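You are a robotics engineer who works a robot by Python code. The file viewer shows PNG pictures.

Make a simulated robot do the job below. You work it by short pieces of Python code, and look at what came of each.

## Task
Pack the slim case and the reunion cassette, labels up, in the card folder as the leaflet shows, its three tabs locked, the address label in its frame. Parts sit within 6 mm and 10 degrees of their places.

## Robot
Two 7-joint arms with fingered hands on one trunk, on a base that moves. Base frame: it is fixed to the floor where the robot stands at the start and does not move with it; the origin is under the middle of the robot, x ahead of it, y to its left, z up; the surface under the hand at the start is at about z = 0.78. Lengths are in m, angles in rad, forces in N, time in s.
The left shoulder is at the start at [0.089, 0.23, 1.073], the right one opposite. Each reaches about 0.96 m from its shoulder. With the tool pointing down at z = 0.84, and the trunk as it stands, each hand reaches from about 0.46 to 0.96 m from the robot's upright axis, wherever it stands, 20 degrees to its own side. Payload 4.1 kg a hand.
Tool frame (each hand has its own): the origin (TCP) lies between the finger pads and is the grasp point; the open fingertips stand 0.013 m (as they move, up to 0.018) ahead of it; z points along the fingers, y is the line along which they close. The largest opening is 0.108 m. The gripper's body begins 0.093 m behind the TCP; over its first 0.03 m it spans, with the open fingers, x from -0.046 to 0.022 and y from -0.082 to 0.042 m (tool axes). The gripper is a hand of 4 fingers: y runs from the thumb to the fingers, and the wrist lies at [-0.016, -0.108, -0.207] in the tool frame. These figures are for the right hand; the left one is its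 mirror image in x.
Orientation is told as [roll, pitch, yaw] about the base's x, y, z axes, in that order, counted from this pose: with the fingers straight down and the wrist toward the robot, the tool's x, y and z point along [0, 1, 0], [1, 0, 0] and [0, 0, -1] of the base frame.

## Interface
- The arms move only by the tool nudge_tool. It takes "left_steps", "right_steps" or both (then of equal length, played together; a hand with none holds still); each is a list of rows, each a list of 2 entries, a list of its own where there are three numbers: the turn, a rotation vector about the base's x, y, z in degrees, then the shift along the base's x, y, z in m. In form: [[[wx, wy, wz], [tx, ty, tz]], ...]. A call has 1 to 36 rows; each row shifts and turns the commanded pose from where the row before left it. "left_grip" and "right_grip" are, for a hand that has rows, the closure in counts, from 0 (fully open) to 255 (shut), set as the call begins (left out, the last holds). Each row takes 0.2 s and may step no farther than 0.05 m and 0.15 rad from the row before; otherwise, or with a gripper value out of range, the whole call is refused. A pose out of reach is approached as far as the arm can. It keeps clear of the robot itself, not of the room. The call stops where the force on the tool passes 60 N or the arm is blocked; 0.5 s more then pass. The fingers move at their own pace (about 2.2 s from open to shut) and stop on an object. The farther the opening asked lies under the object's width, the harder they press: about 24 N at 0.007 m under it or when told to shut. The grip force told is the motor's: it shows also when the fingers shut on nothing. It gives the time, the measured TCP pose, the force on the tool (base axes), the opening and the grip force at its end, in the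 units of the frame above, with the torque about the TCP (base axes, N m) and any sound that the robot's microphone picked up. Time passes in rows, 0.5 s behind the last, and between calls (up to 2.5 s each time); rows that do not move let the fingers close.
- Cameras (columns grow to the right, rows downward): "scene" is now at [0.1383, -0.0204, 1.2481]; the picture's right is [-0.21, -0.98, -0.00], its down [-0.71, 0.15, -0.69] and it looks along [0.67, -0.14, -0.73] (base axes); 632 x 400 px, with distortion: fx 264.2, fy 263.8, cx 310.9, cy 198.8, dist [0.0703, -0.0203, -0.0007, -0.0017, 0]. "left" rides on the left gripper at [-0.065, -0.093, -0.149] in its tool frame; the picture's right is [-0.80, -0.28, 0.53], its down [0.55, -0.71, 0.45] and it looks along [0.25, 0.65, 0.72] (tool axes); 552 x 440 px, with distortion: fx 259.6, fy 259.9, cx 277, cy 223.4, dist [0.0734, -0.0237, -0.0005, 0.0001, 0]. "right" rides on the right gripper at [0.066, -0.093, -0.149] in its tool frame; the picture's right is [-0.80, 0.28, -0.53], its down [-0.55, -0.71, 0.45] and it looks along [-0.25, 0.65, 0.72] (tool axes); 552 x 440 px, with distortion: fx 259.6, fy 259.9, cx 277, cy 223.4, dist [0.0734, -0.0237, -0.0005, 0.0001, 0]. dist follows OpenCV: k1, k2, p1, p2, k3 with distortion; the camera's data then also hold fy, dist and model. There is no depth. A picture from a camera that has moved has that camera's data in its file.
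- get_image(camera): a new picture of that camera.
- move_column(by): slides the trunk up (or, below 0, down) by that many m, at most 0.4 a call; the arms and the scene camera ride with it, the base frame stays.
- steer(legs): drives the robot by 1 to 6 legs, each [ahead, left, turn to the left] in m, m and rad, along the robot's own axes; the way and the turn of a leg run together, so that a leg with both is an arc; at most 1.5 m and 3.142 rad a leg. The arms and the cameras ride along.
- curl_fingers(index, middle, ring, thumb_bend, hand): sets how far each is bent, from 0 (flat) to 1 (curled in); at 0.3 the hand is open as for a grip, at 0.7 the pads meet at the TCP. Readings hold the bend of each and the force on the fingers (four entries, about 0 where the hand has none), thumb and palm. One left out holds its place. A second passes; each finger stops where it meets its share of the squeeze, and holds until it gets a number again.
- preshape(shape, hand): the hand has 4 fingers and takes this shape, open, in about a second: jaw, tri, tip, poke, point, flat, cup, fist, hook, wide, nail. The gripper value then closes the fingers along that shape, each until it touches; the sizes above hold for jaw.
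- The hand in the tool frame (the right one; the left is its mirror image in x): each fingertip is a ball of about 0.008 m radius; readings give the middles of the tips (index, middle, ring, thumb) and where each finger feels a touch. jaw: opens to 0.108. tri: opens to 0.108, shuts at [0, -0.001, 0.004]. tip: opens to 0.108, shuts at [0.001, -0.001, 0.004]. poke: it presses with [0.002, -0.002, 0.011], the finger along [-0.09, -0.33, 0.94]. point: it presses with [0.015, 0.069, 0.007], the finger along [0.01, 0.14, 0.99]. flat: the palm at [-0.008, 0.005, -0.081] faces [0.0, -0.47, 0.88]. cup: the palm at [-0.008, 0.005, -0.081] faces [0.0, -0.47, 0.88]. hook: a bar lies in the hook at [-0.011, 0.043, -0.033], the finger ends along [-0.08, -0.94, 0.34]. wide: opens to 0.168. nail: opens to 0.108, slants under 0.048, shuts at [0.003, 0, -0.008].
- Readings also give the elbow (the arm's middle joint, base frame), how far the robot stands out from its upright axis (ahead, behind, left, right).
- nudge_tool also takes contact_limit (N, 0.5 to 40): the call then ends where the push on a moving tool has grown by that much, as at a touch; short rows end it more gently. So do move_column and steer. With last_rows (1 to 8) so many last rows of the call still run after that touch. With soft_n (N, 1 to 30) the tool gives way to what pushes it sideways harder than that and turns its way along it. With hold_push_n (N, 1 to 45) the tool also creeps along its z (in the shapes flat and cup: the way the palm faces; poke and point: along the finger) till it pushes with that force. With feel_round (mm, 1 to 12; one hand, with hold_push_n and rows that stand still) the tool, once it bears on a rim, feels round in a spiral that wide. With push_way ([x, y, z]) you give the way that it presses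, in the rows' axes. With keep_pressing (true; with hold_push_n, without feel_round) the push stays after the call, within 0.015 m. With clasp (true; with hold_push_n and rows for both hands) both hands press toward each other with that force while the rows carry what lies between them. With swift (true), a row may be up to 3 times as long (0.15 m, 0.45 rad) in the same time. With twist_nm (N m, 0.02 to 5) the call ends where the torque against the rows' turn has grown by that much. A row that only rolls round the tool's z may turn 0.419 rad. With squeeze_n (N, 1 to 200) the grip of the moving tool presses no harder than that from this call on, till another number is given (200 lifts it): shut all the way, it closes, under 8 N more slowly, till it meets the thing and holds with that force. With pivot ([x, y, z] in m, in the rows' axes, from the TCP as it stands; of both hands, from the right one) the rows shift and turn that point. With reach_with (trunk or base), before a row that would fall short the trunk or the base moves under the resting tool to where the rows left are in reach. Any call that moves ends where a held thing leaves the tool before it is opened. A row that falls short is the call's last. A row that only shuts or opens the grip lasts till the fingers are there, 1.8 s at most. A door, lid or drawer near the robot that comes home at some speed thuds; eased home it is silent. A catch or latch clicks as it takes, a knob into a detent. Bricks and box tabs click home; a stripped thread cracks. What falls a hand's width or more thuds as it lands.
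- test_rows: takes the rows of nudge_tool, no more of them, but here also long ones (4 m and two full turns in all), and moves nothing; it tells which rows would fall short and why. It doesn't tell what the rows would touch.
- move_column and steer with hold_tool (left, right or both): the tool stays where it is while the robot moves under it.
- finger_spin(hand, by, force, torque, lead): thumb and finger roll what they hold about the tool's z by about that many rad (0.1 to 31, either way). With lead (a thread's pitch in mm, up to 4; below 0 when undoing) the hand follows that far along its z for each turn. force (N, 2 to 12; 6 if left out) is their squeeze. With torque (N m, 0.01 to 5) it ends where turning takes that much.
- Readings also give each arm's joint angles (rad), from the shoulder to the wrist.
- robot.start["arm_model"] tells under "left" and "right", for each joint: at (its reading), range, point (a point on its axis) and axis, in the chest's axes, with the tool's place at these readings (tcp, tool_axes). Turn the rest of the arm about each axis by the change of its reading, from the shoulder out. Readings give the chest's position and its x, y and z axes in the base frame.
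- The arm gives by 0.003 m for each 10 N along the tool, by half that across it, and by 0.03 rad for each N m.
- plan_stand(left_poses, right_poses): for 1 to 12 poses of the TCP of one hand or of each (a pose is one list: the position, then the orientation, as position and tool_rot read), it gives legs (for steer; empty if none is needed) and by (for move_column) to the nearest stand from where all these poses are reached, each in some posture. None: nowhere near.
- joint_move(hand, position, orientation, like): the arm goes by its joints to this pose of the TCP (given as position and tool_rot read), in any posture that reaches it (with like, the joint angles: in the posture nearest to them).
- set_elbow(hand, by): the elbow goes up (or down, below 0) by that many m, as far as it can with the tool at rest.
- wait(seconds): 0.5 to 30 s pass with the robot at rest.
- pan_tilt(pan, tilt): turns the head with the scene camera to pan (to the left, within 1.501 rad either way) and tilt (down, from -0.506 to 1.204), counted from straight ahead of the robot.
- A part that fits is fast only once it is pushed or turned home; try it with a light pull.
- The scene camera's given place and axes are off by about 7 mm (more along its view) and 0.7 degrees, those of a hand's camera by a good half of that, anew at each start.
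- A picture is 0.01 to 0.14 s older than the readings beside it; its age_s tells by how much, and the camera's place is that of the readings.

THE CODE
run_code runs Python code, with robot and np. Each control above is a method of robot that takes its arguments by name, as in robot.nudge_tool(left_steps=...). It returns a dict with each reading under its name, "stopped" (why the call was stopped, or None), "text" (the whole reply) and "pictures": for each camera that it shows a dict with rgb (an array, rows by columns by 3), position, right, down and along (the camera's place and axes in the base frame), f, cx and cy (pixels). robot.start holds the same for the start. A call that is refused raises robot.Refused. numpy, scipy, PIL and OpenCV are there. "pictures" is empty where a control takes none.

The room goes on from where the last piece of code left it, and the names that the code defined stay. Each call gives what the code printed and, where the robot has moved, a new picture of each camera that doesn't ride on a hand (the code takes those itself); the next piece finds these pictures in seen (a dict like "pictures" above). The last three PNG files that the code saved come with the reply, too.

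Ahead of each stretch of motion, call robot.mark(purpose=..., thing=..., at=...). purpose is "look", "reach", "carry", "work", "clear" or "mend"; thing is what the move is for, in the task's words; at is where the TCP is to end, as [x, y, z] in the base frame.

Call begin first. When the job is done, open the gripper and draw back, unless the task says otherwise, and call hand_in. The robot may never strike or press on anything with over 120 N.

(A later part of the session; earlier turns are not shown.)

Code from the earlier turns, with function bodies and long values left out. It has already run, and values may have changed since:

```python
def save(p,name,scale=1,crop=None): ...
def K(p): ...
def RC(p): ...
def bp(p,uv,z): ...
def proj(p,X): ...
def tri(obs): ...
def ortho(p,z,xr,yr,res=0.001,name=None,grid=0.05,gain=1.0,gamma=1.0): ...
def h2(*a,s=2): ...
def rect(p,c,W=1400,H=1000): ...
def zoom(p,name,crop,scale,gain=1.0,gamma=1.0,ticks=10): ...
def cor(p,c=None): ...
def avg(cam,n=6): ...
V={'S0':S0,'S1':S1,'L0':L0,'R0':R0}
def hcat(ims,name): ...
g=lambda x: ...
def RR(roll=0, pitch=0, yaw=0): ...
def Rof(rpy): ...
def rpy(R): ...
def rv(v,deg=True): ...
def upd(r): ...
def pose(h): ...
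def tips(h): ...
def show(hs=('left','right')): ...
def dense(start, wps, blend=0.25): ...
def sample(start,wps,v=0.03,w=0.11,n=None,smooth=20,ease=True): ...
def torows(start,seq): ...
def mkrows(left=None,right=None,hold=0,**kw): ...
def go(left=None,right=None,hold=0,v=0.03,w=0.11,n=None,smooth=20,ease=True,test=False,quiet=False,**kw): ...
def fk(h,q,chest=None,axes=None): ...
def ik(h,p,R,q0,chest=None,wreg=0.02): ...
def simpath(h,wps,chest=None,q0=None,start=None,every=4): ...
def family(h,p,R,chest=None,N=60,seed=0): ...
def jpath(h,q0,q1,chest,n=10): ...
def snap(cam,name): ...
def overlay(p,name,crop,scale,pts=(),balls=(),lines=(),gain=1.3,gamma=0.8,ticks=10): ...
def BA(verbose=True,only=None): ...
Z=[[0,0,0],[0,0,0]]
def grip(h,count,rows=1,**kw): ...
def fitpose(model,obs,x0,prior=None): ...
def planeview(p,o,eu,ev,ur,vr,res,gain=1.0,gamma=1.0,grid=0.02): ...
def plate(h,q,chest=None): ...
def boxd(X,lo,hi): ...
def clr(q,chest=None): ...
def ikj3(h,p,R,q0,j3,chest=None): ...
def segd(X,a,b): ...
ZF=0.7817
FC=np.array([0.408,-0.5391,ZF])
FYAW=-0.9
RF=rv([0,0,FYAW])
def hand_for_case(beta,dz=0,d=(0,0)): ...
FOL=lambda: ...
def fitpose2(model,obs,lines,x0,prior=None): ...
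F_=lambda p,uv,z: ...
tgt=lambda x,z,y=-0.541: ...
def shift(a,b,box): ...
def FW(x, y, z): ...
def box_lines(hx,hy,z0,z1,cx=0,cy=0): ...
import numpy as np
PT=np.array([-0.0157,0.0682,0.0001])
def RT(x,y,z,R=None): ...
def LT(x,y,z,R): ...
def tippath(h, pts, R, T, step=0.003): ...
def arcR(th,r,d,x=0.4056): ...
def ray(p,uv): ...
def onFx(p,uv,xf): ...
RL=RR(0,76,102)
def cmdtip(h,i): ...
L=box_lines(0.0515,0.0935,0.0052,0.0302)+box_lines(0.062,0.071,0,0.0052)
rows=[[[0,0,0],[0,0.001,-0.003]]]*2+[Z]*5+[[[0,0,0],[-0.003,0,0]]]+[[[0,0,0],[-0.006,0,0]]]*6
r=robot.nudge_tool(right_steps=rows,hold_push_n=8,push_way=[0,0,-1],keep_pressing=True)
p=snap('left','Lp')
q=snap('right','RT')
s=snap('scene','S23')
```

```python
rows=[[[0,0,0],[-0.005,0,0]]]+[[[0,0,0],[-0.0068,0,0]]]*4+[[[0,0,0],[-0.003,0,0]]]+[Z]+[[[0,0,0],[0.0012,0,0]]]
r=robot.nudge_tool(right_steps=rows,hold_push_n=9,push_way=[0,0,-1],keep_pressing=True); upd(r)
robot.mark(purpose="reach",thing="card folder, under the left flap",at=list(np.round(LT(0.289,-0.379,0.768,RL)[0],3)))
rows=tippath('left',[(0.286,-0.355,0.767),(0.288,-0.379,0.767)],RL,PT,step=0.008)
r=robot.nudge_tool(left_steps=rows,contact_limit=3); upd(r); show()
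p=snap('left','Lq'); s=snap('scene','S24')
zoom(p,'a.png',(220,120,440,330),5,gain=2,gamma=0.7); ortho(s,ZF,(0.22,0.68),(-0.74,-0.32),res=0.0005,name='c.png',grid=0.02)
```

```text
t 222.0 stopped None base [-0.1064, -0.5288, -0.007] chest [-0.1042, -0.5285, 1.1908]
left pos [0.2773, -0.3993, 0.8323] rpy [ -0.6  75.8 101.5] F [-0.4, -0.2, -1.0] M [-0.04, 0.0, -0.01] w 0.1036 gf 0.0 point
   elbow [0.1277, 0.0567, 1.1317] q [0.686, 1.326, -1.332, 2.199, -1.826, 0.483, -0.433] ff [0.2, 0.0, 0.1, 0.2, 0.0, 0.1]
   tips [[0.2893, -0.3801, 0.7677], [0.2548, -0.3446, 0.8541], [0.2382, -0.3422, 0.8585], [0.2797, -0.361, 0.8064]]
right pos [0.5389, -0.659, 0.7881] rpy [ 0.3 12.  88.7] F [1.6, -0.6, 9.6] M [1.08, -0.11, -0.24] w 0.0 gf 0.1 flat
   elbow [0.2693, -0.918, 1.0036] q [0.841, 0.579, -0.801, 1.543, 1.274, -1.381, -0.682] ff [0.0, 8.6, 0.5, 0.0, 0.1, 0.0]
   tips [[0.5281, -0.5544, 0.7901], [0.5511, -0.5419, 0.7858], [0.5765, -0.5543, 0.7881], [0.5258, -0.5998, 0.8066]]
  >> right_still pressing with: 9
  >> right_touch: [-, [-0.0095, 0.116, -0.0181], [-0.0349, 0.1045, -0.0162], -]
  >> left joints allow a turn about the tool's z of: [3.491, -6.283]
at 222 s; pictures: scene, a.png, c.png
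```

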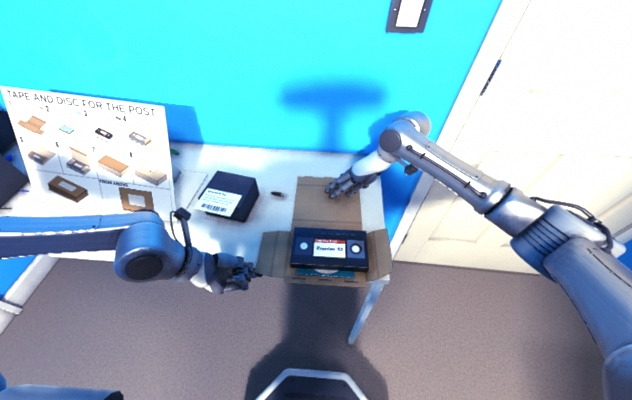

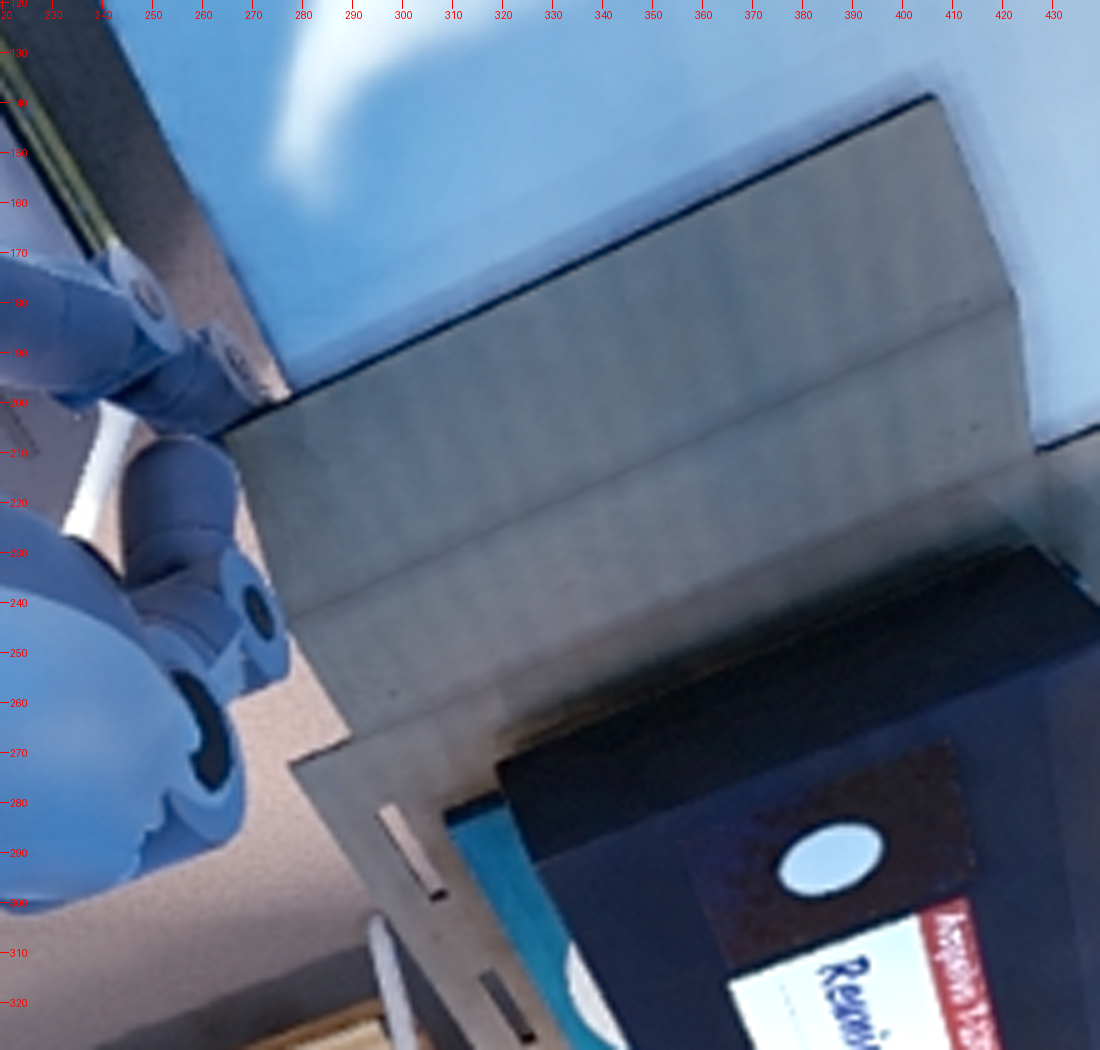

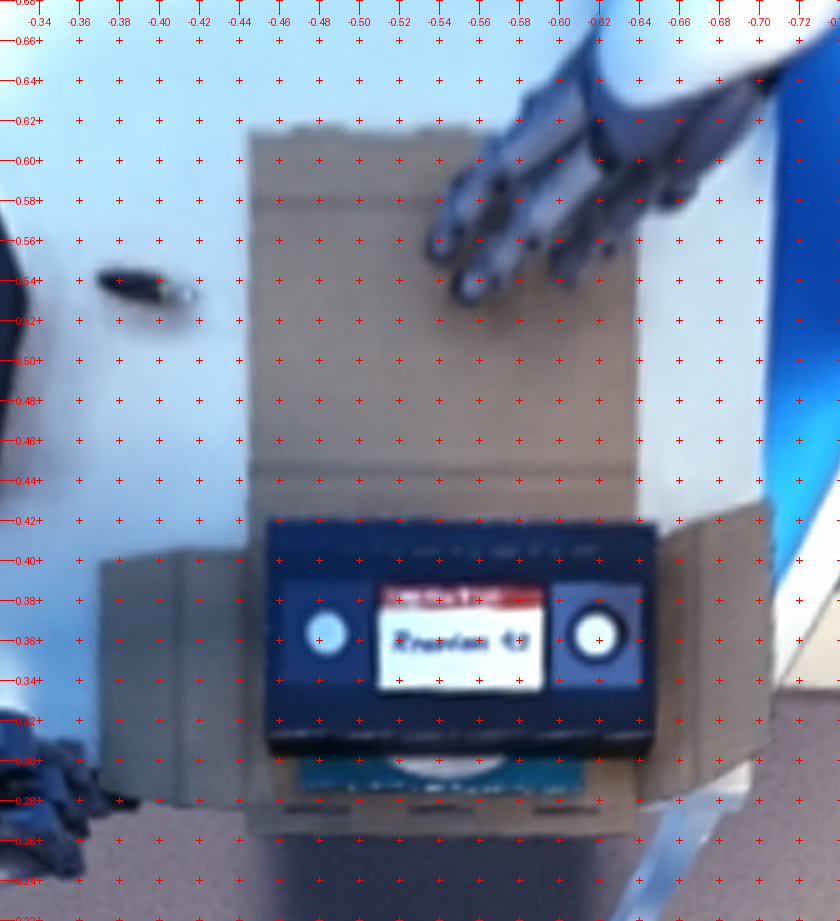

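```python
HL=np.array([-0.4435,0.781])
def arcL(th,r,d,x):
    t=np.radians(th); return (x,HL[0]+r*np.cos(t)+d*np.sin(t),HL[1]+r*np.sin(t)-d*np.cos(t))
robot.mark(purpose="work",thing="card folder, left side wall",at=list(np.round(LT(*arcL(95,0.049,0.0073,0.315),RL)[0],3)))
pts=[(0.2905,-0.381,0.774),(0.291,-0.381,0.783),(0.294,-0.3815,0.789),(0.301,-0.3825,0.794),(0.311,-0.3845,0.799),arcL(30,0.061,0.0073,0.315)]
rows=tippath('left',pts,RL,PT,step=0.005)
r=robot.nudge_tool(left_steps=rows+[Z]*3,contact_limit=5); upd(r); show()
p=snap('left','Lr')
zoom(p,'a.png',(220,100,460,330),5,gain=2,gamma=0.7)
```

```text
t 225.7 stopped None base [-0.1063, -0.5287, -0.007] chest [-0.1047, -0.5282, 1.1908]
left pos [0.3021, -0.4058, 0.8712] rpy [-1.000e-01  7.580e+01  1.018e+02] F [-0.9, 1.3, -0.6] M [0.08, 0.09, 0.04] w 0.0002 gf 0.0 point
   elbow [0.1431, 0.0549, 1.1477] q [0.766, 1.339, -1.285, 2.21, -1.717, 0.553, -0.44] ff [2.2, 0.1, 0.0, 0.0, 0.0, 0.1]
   tips [[0.314, -0.3867, 0.8065], [0.2798, -0.351, 0.893], [0.2632, -0.3486, 0.8975], [0.3045, -0.3675, 0.8453]]
right pos [0.5383, -0.6588, 0.7907] rpy [ 0.3 11.6 89.2] F [-0.1, -1.0, 9.3] M [1.04, -0.12, 0.02] w 0.0 gf 0.0 flat
   elbow [0.2693, -0.918, 1.0036] q [0.84, 0.581, -0.798, 1.543, 1.281, -1.381, -0.695] ff [0.1, 9.3, 0.0, 0.0, 0.1, 0.1]
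   tips [[0.527, -0.5545, 0.7921], [0.5518, -0.5425, 0.7882], [0.5748, -0.5514, 0.7949], [0.5247, -0.5999, 0.8096]]
  >> left_mean force: [-1.07, 1.09, -1.65]
  >> left_touch: [[-0.0149, 0.0607, 0.0018], -, -, -]
  >> right_mean force: [-0.05, -1.05, 9.23]
  >> right_still pressing with: 9
  >> right_touch: [-, [-0.0122, 0.1164, -0.0156], -, -]
  >> left joints allow a turn about the tool's z of: [3.665, -5.061]
at 226 s; pictures: scene, a.png
```

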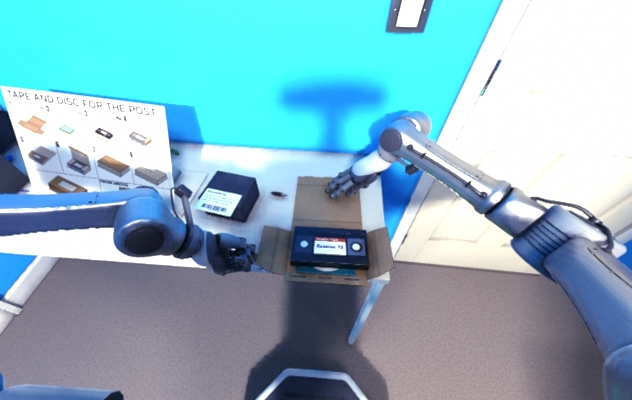

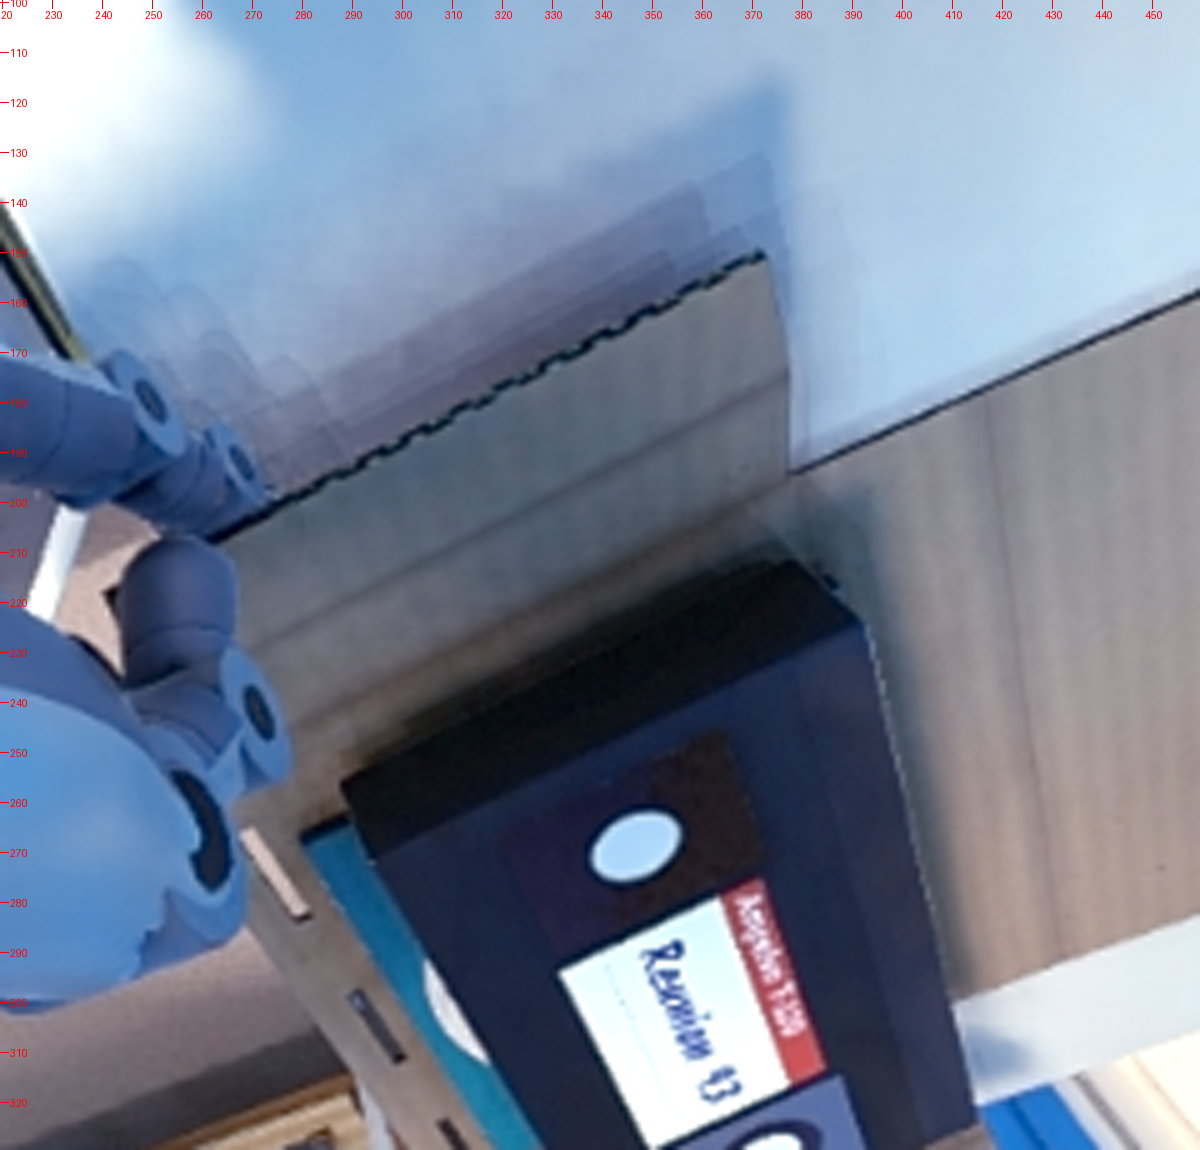

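```python
pts=[arcL(th,0.061-(th-30)*0.00014,0.0073,0.3135) for th in (40,50,60,70,80,90,100)]
rows=tippath('left',pts,RL,PT,step=0.006)
r=robot.nudge_tool(left_steps=rows+[Z]*3); upd(r); show()
p=snap('left','Ls'); q=snap('right','RU'); s=snap('scene','S25')
zoom(p,'a.png',(200,100,460,360),4,gain=2,gamma=0.7); save(q,'b.png',2); ortho(s,ZF,(0.22,0.68),(-0.74,-0.32),res=0.0005,name='c.png',grid=0.02)
```

```text
t 229.4 stopped None base [-0.1063, -0.5288, -0.007] chest [-0.1037, -0.528, 1.1958]
left pos [0.3007, -0.4671, 0.9004] rpy [ -0.7  75.6 101.2] F [-0.8, 2.5, 0.4] M [0.13, 0.04, 0.01] w 0.1037 gf 0.0 point
   elbow [0.1919, 0.0204, 1.1261] q [0.853, 1.185, -1.222, 2.276, -1.909, 0.712, -0.103] ff [1.8, 0.1, 0.1, 0.1, 0.1, 0.0]
   tips [[0.3128, -0.4477, 0.8358], [0.2783, -0.4124, 0.9224], [0.2617, -0.41, 0.9268], [0.3032, -0.4287, 0.8746]]
right pos [0.5383, -0.6587, 0.7911] rpy [ 0.2 11.5 89.2] F [0.3, -1.3, 9.4] M [1.16, -0.15, -0.05] w 0.0 gf 0.2 flat
   elbow [0.2691, -0.9189, 1.0028] q [0.836, 0.578, -0.801, 1.536, 1.278, -1.374, -0.7] ff [0.0, 9.7, 0.0, 0.0, 0.0, 0.0]
   tips [[0.5269, -0.5544, 0.7927], [0.552, -0.5427, 0.7886], [0.5748, -0.5513, 0.7956], [0.5246, -0.5998, 0.8101]]
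  >> left_mean force: [-0.15, 1.52, -0.36]
  >> left_touch: [[-0.0132, 0.0705, 0.0069], -, -, -]
  >> right_mean force: [-0.06, -0.39, 9.3]
  >> right_still pressing with: 9
  >> right_touch: [-, [-0.0121, 0.1155, -0.0161], -, -]
  >> left joints allow a turn about the tool's z of: [3.665, -4.712]
at 229 s; pictures: scene, a.png, b.png, c.png
```

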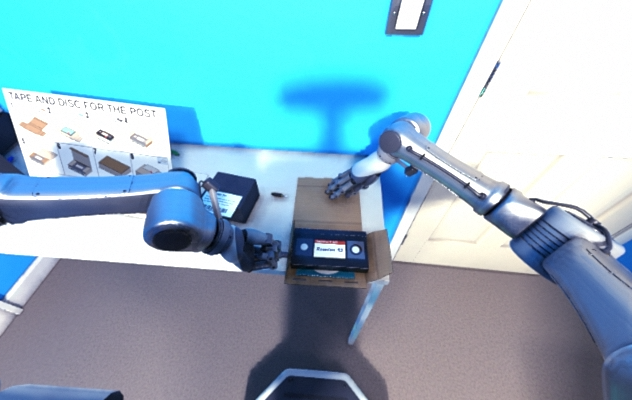

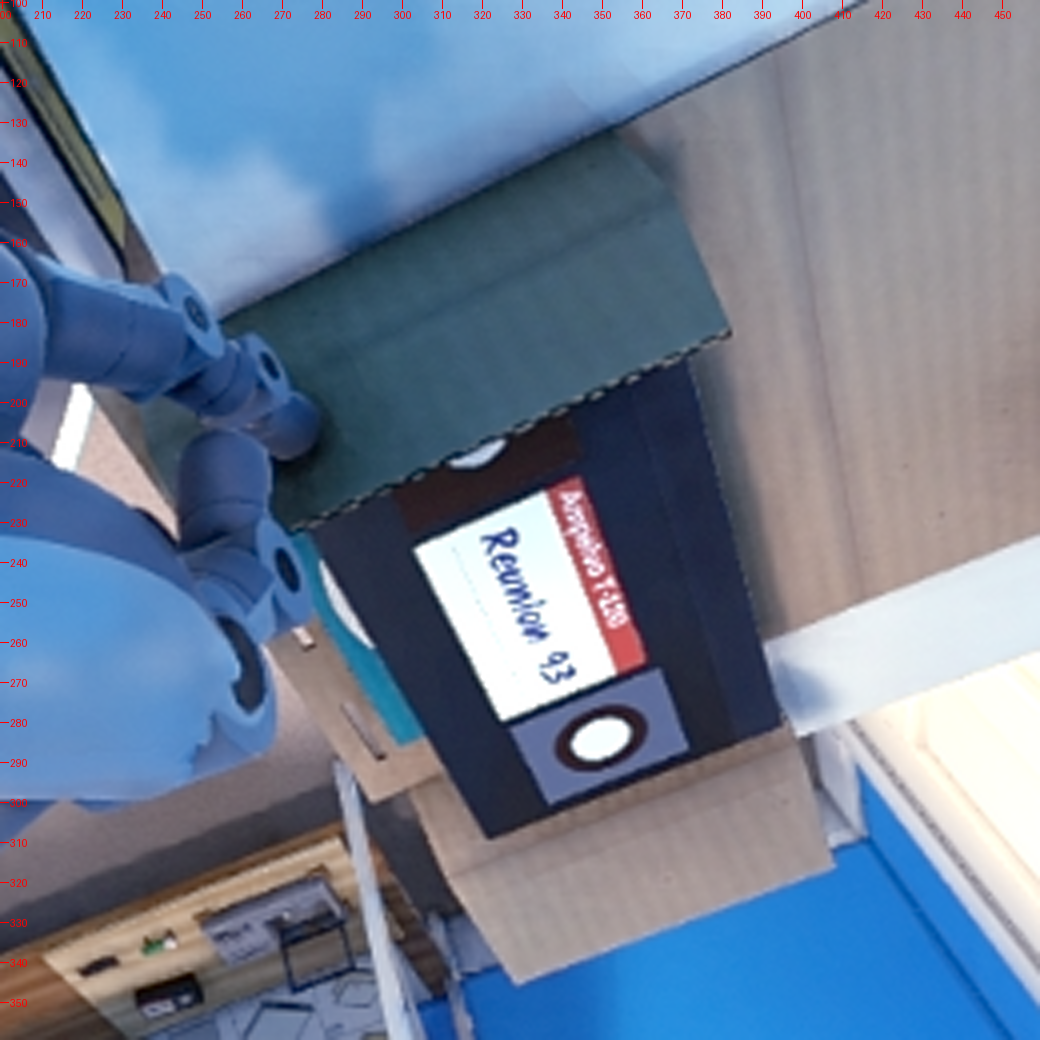

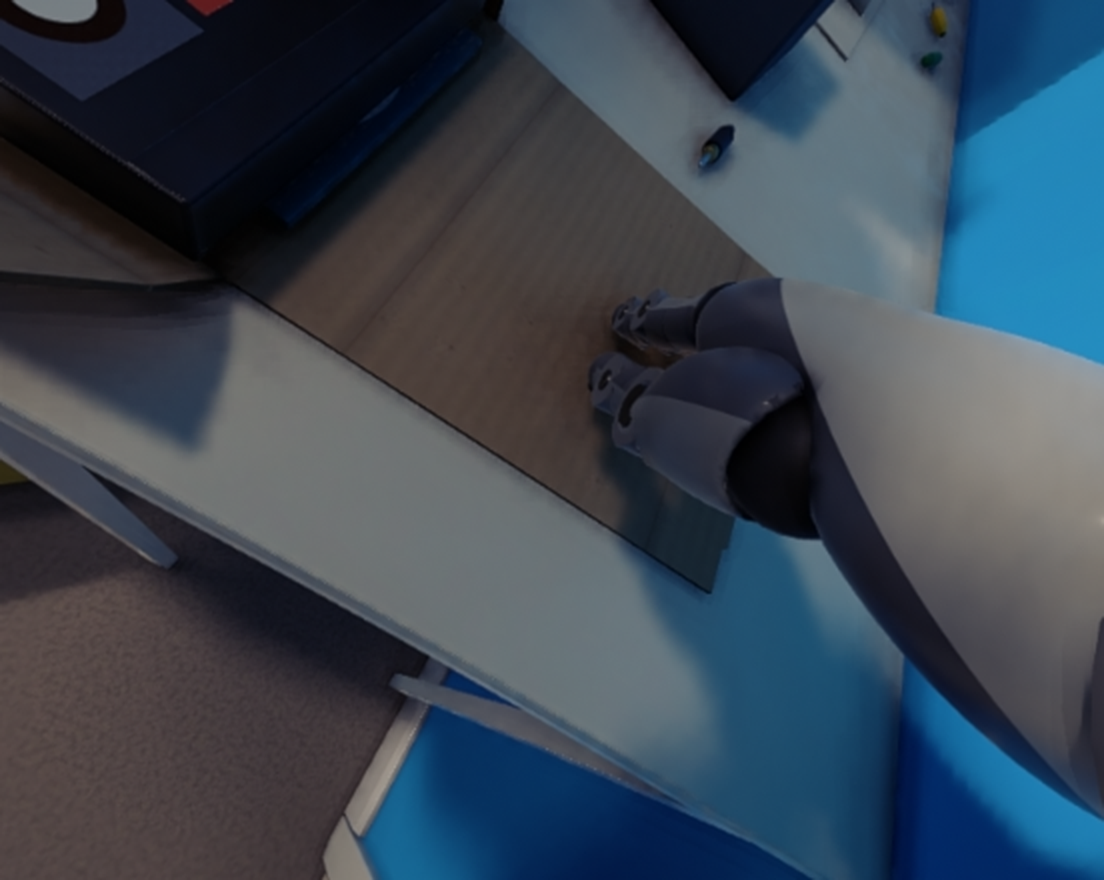

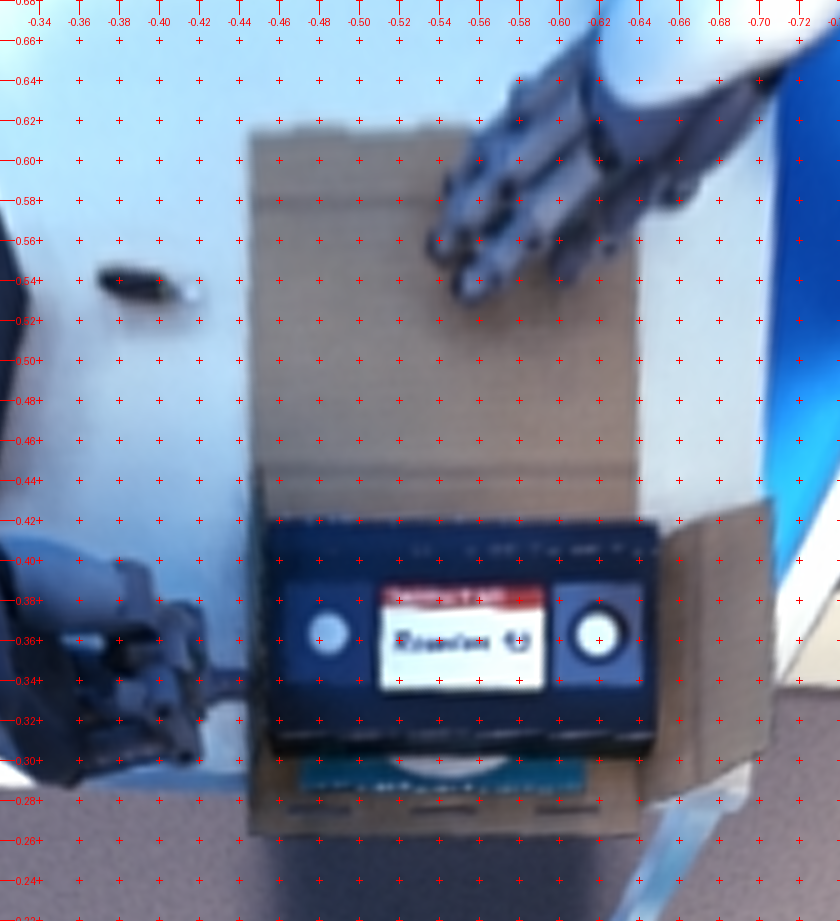

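```python
robot.mark(purpose="clear",thing="card folder, left side wall",at=list(np.round(LT(0.315,-0.388,0.815,RL)[0],3)))
pts=[arcL(th,0.055,0.0073,0.3135) for th in (80,60,42)]
rows=tippath('left',pts,RL,PT,step=0.012)
r=robot.nudge_tool(left_steps=rows); upd(r)
p0,R0=pose('right'); MTn=np.array(r['right_fingertips'][1])
robot.mark(purpose="mend",thing="card folder, back onto the table",at=[0.585,-0.73,0.785])
n=10; w=np.array([0.5]+[1]*(n-2)+[0.5]); w/=w.sum()
rows=[[[4.5*k,0,-9*k],[0.047*k,-0.056*k,0]] for k in w]
r=robot.nudge_tool(right_steps=rows,pivot=list(R0@MTn),hold_push_n=6,push_way=[0,0,-1],keep_pressing=True); upd(r); show()
p=snap('left','Lt'); q=snap('right','RV'); s=snap('scene','S26')
save(p,'a.png',2); save(q,'b.png',2); ortho(s,ZF,(0.26,0.72),(-0.78,-0.36),res=0.0005,name='c.png',grid=0.02)
```

```text
t 233.7 stopped None base [-0.1063, -0.5287, -0.007] chest [-0.1034, -0.5279, 1.1958]
left pos [0.3009, -0.416, 0.8778] rpy [ -0.7  75.8 101.3] F [0.3, -0.2, -0.1] M [0.02, 0.0, 0.0] w 0.0 gf 0.1 point
   elbow [0.1469, 0.0482, 1.1447] q [0.766, 1.318, -1.269, 2.22, -1.758, 0.572, -0.387] ff [0.1, 0.0, 0.1, 0.0, 0.0, 0.0]
   tips [[0.3121, -0.3963, 0.812], [0.2785, -0.3612, 0.8996], [0.2619, -0.3588, 0.904], [0.3034, -0.3777, 0.8519]]
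right pos [0.5666, -0.7095, 0.7845] rpy [ 0.9  8.  80.7] F [-1.7, 1.5, 4.5] M [0.54, -0.12, 0.23] w 0.0 gf 0.0 flat
   elbow [0.2578, -0.9372, 1.006] q [0.806, 0.625, -0.723, 1.436, 1.321, -1.314, -0.733] ff [0.0, 4.7, 0.0, 0.1, 0.1, 0.0]
   tips [[0.5709, -0.605, 0.7927], [0.5974, -0.5969, 0.7891], [0.6187, -0.6093, 0.7953], [0.5619, -0.6506, 0.8073]]
  >> right_still pressing with: 6
  >> right_touch: [-, [-0.0122, 0.1146, -0.0157], -, -]
  >> right joints allow a turn about the tool's z of: [3.665, -1.047]
at 234 s; pictures: scene, a.png, b.png, c.png
```

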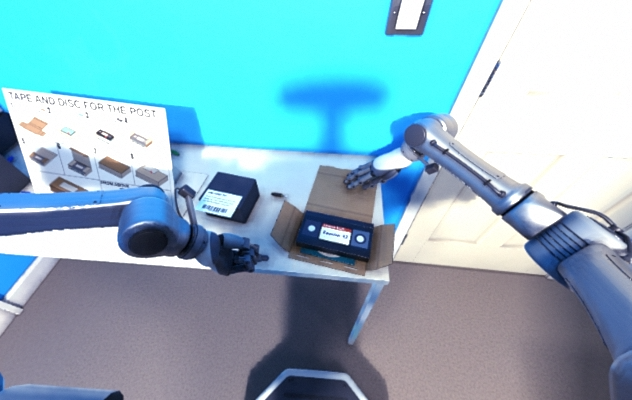

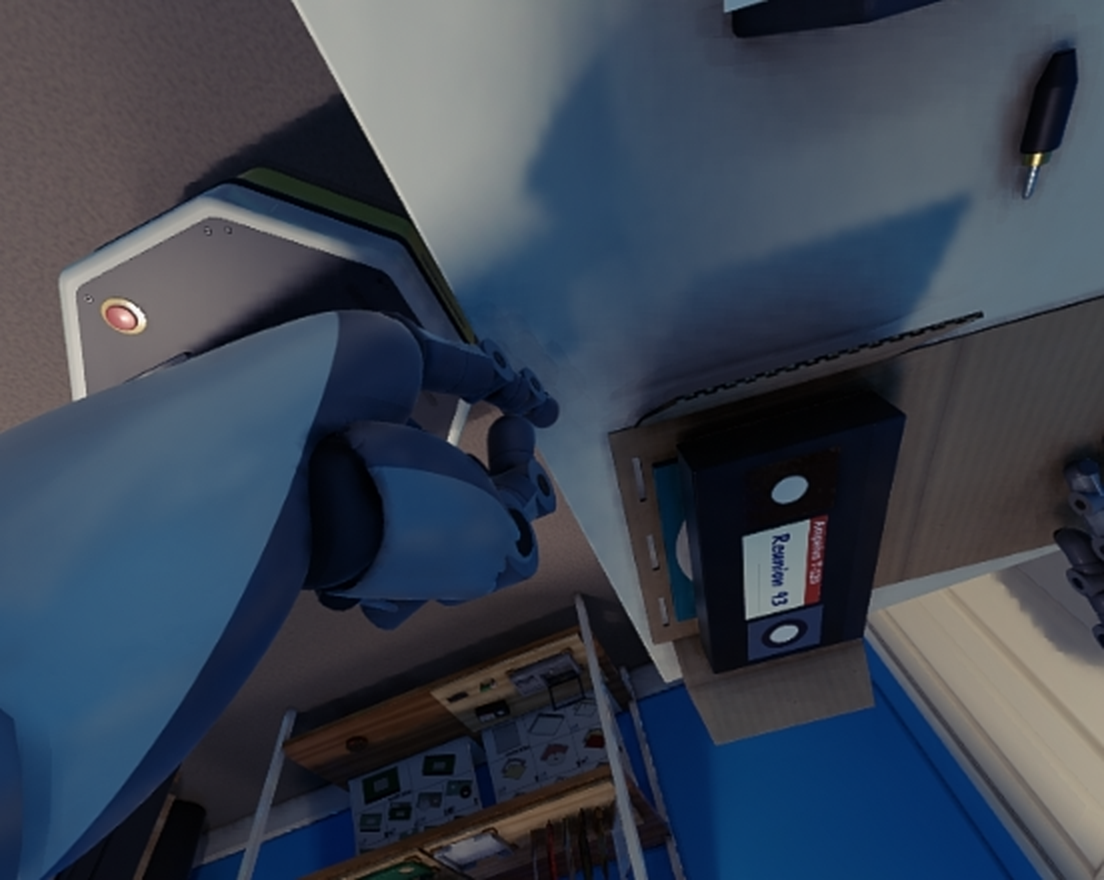

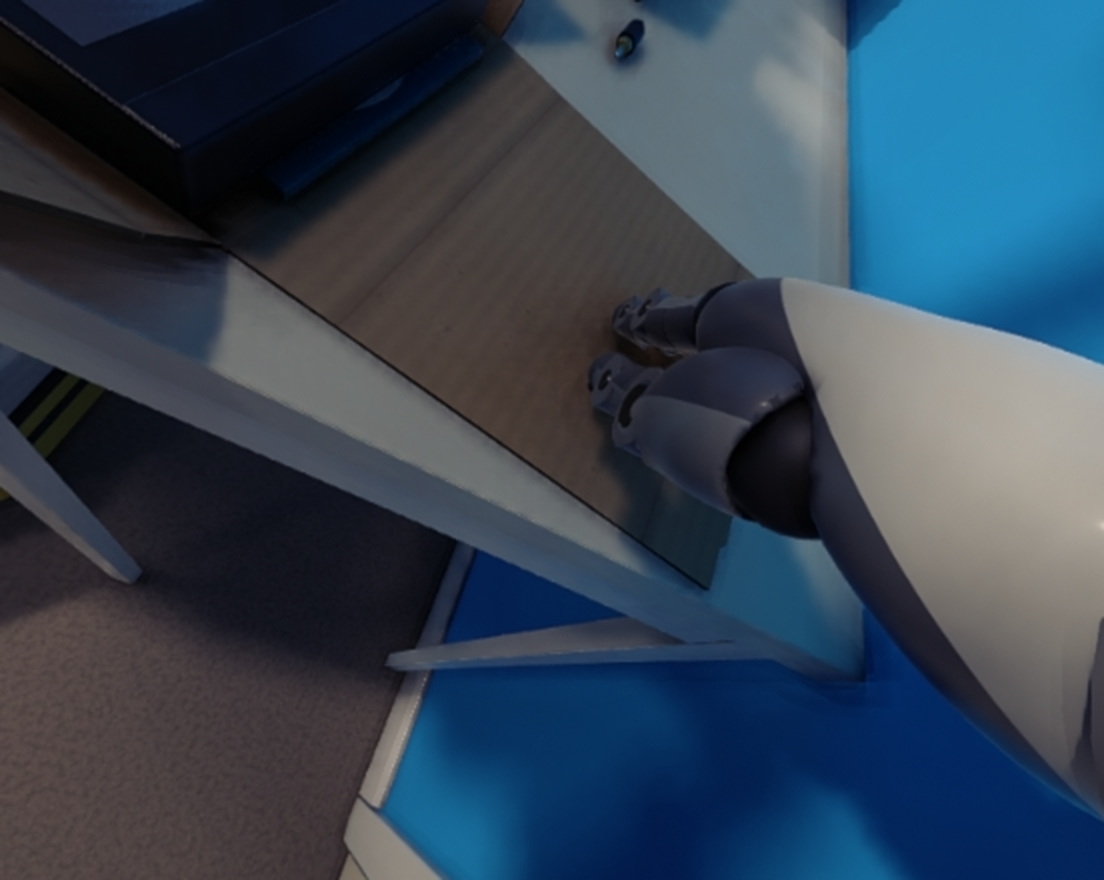

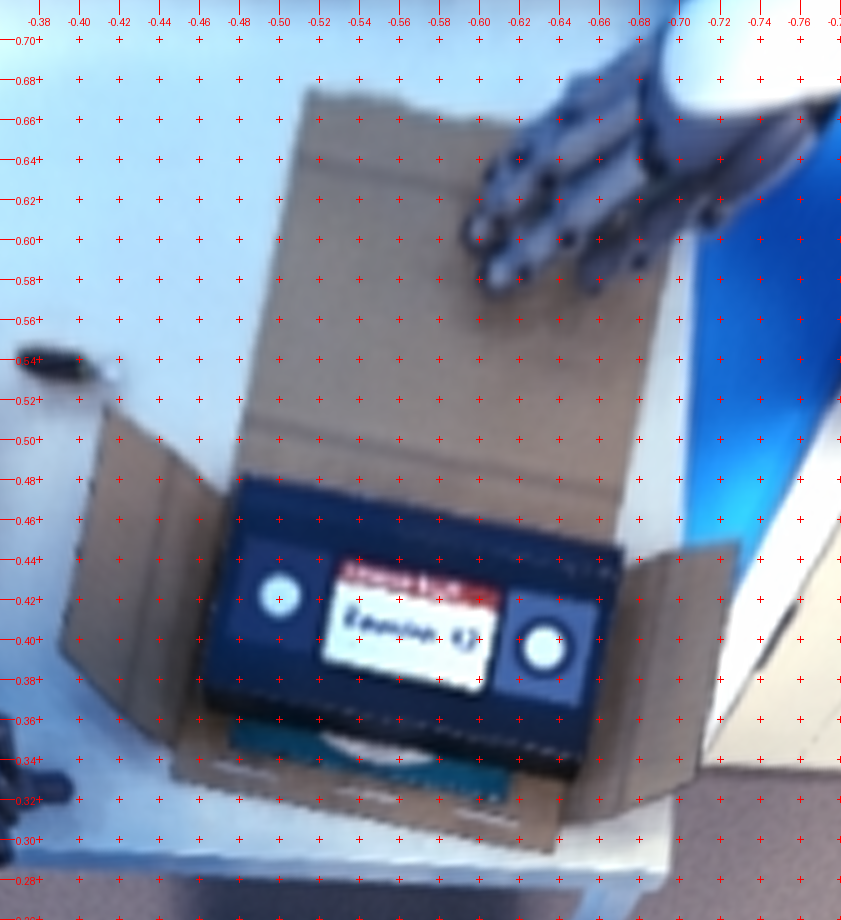

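```python
print('lid edge',bp(V['RV'],[(113,124),(300,257),(353.5,294)],ZF-0.0007))
print('table edge',bp(V['RV'],[(0,132),(175,215),(300,274),(431,340)],0.78))
zoom(V['RV'],'a.png',(200,200,450,360),5,gain=2,gamma=0.7)
print('base',bp(V['Lt'],[(304.7,217),(326.5,321.5)],ZF))
```

```text
lid edge [[ 0.4368262  -0.66424837  0.781     ]
 [ 0.5851075  -0.69403698  0.781     ]
 [ 0.63989514 -0.70401685  0.781     ]]
table edge [[ 0.40195294 -0.69963872  0.78      ]
 [ 0.49169204 -0.70328359  0.78      ]
 [ 0.58848174 -0.70639469  0.78      ]
 [ 0.7314982  -0.71344338  0.78      ]]
base [[ 0.33330576 -0.44486331  0.7817    ]
 [ 0.29479113 -0.63514091  0.7817    ]]
at 234 s; pictures: a.png
```

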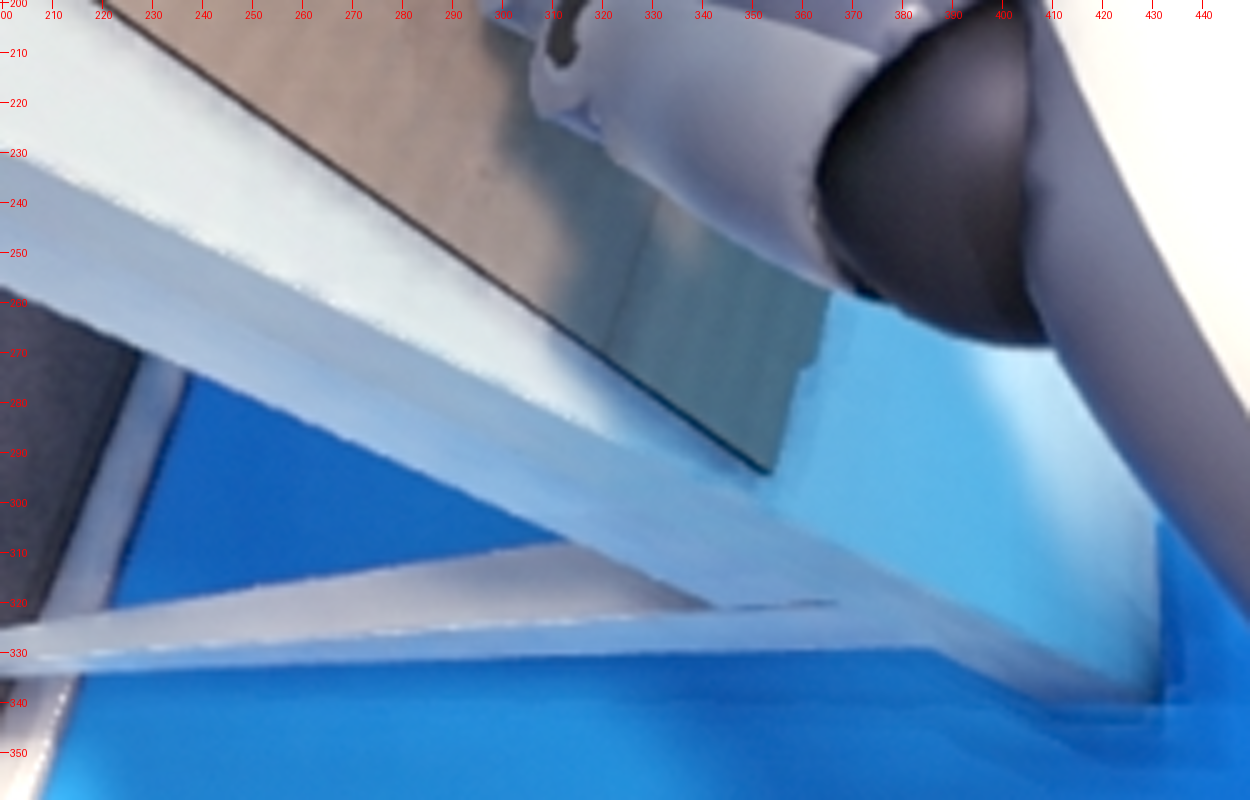

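```python
p0,R0=pose('right')
n=6; w=np.array([0.5]+[1]*(n-2)+[0.5]); w/=w.sum()
rows=[[[0,0,-3*k],[0.016*k,-0.026*k,0]] for k in w]
r=robot.nudge_tool(right_steps=rows,pivot=list(R0@MTn),hold_push_n=6,push_way=[0,0,-1],keep_pressing=True); upd(r); show(('right',))
p=snap('left','Lu'); q=snap('right','RW'); s=snap('scene','S27')
zoom(p,'a.png',(290,130,552,390),4,gain=2.2,gamma=0.7); save(q,'b.png',2); ortho(s,ZF,(0.26,0.72),(-0.78,-0.36),res=0.0005,name='c.png',grid=0.02)
```

```text
t 235.4 stopped None base [-0.1064, -0.5287, -0.007] chest [-0.1035, -0.528, 1.1958]
right pos [0.576, -0.7331, 0.7819] rpy [ 0.7  7.9 77.6] F [-2.0, 1.6, 4.6] M [0.54, -0.22, 0.29] w 0.0 gf 0.0 flat
   elbow [0.2549, -0.944, 1.0089] q [0.801, 0.644, -0.702, 1.403, 1.326, -1.3, -0.737] ff [0.0, 4.8, 0.1, 0.0, 0.1, 0.0]
   tips [[0.5869, -0.6306, 0.7899], [0.6123, -0.6204, 0.7874], [0.6335, -0.6359, 0.7929], [0.5745, -0.674, 0.8047]]
  >> right_still pressing with: 6
  >> right_touch: [-, [-0.0114, 0.1174, -0.0159], -, -]
  >> right joints allow a turn about the tool's z of: [3.491, -1.047]
at 235 s; pictures: scene, a.png, b.png, c.png
```

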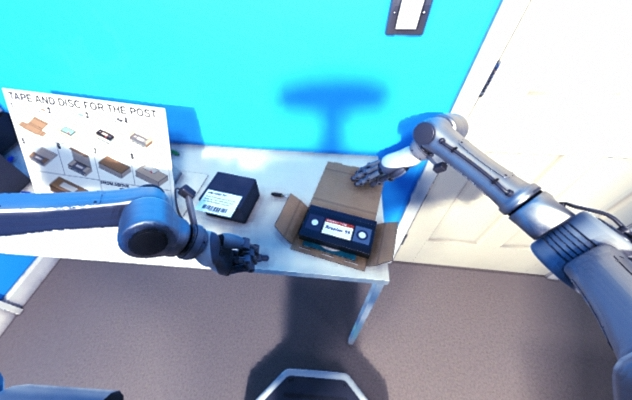

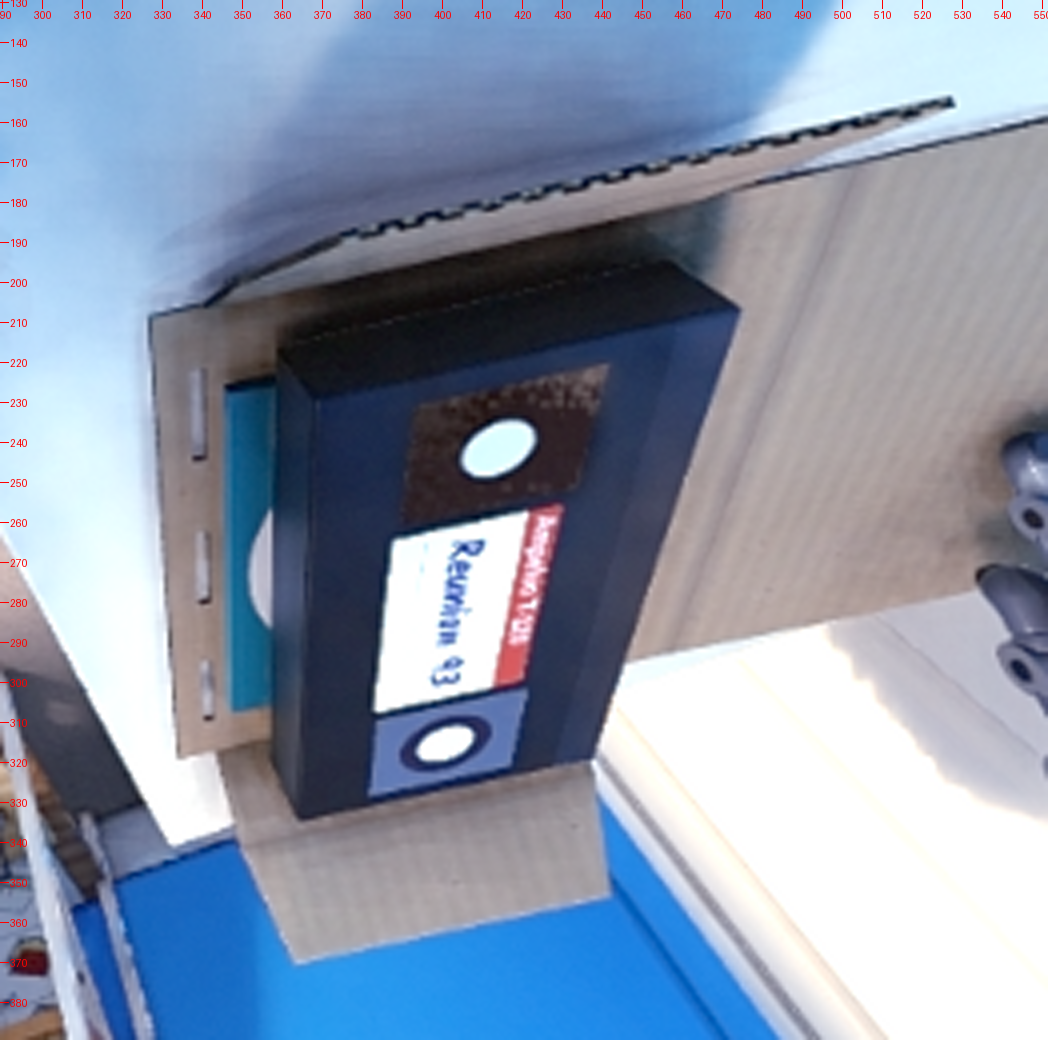

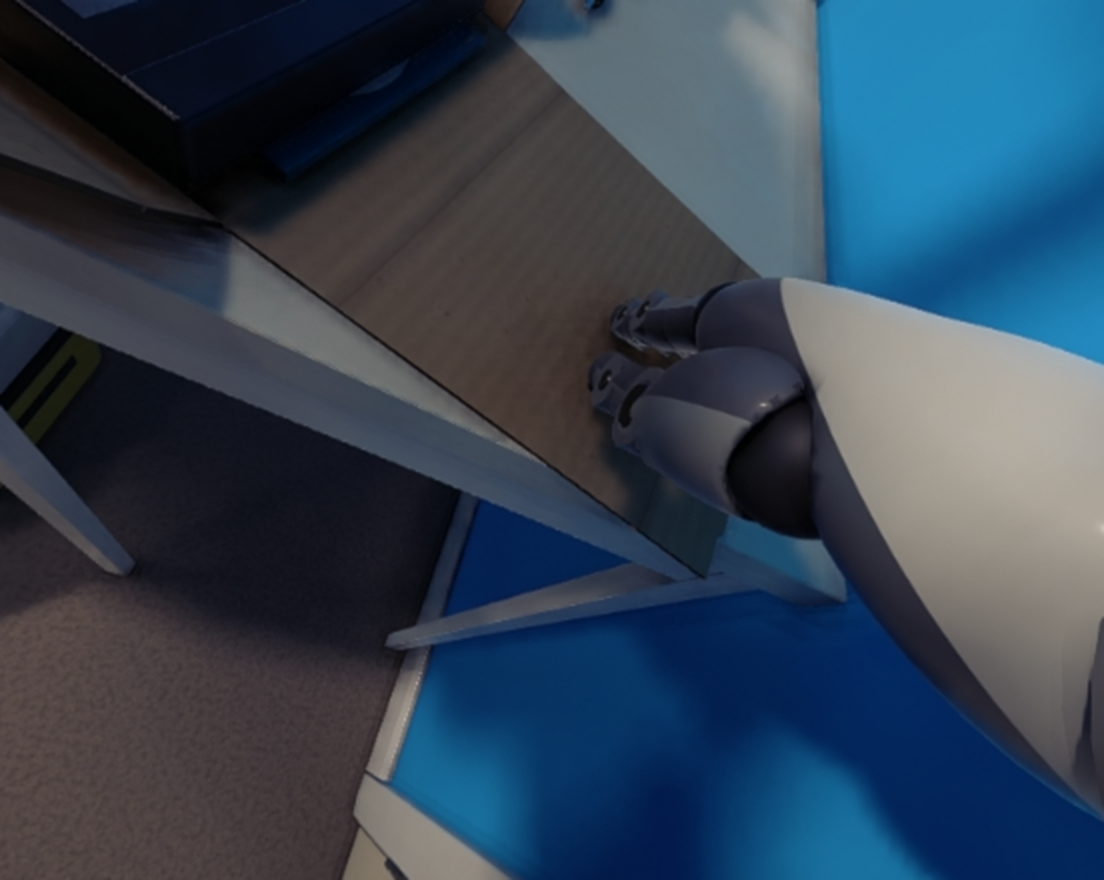

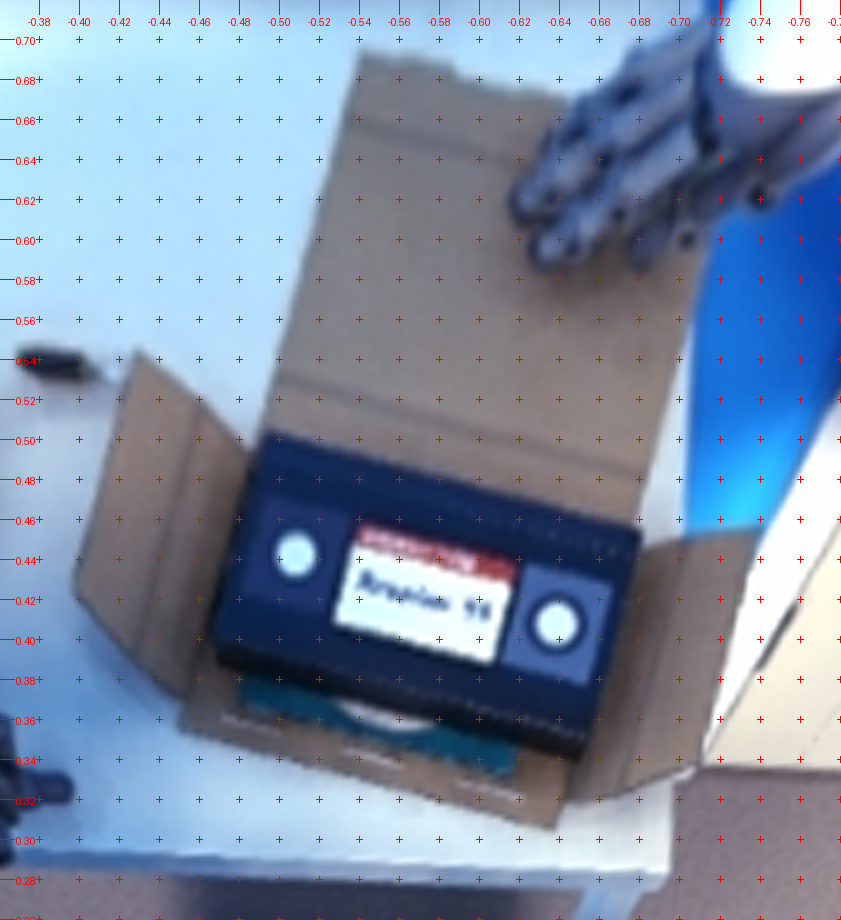

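```python
from scipy.optimize import least_squares
def fitfolder(obs,x0):
    def res(x):
        c,s=np.cos(x[2]),np.sin(x[2]); e=[]
        for k,uv,f in obs:
            z=f[2] if len(f)>2 else 0
            w=bp(V[k],[uv],ZF+z)[0]; e+=[x[0]+c*f[0]-s*f[1]-w[0],x[1]+s*f[0]+c*f[1]-w[1]]
        return np.array(e)
    o=least_squares(res,x0); print('fit',o.x[:2].round(4),np.degrees(o.x[2]).round(2),'res mm',(o.fun*1000).round(1)); return o.x
def setfolder(x):
    global FC,RF,FYAW
    FC=np.array([x[0],x[1],ZF]); FYAW=np.degrees(x[2]); RF=rv([0,0,FYAW])
obs=[('Lu',(326.7,208.5),(-0.079,0.0975)),('Lu',(333.7,318.7),(-0.079,-0.0975)),('Lu',(471,178),(0.066,0.098)),('Lu',(503,171),(0.103,0.098)),('RW',(352,288.5),(0.273,-0.0975)),('RW',(111.5,113),(0.066,-0.098)),('RW',(166,153.5),(0.103,-0.098))]
x=fitfolder(obs,[0.41,-0.565,-0.25]); setfolder(x)
print('cass',F_(V['Lu'],[(368.5,229.5),(474.5,206.5),(364.7,334),(438,319.5)],ZF+0.0302))
print('slim',F_(V['Lu'],[(346,227.5),(347,307)],ZF+0.0052),F_(V['RW'],[(143,87),(243,17.5)],ZF+0.0052))
print('left flap corners',tri([(V['Lu'],(374.5,188.5)),(V['S27'],(273.5,232.5))]) )
for uv,xf in [((374.5,188.5),-0.0557),((528,155),0.0559),((350.5,198.5),-0.0645),((363.5,370.5),-0.0557),((442,353),0.0559)]: print(onFx(V['Lu'],uv,xf))
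print('lid',FW(0.225,-0.098,0),FW(0.273,-0.098,0))
```

```text
fit [ 0.4074 -0.5621] -15.76 res mm [ 0.4  0.2 -1.2  1.1 -3.7  1.9  1.   0.3  0.6 -2.3  1.7 -0.6  1.1 -0.4]
cass [[-0.0477, 0.0839], [0.0542, 0.0851], [-0.0443, -0.1001], [0.0576, -0.1011]]
slim [[-0.0607, 0.0712], [-0.0595, -0.0693]] [[0.0643, -0.0701], [0.0623, 0.074]]
left flap corners (array([ 0.38514753, -0.40909323,  0.8262042 ]), [array([-13.2,  -0.7]), array([ 1.3, -3.6])])
[-0.0557  0.1426  0.0517]
[0.0559 0.1457 0.0555]
[-0.0645  0.121   0.0262]
[-0.0557 -0.1429  0.0558]
[ 0.0559 -0.1441  0.0536]
lid [ 0.59734492 -0.71747607  0.7817    ] [ 0.64354098 -0.73051157  0.7817    ]
at 235 s; pictures: none, as the robot has not moved
```

```python
def FOL():
    return [[FW(-0.079,0.098,0),FW(0.066,0.098,0),FW(0.066,-0.098,0),FW(-0.079,-0.098,0),FW(-0.079,0.098,0)],[FW(-0.066,0.098,0),FW(-0.066,-0.098,0)]]
L=box_lines(0.0515,0.0935,0.0052,0.0302,0,-0.008)+box_lines(0.062,0.071,0,0.0052)
overlay(V['Lu'],'a.png',(315,165,495,345),6,lines=L+FOL(),gain=2.2,gamma=0.7)
overlay(V['RW'],'b.png',(0,0,280,170),5,lines=L+FOL()+[[FW(0.103,0.098,0),FW(0.103,-0.098,0)]],gain=2.5,gamma=0.65)
overlay(V['S27'],'c.png',(280,195,400,280),10,lines=L+FOL(),gain=1,gamma=0.8)
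```

```text
at 235 s; pictures: a.png, b.png, c.png
```

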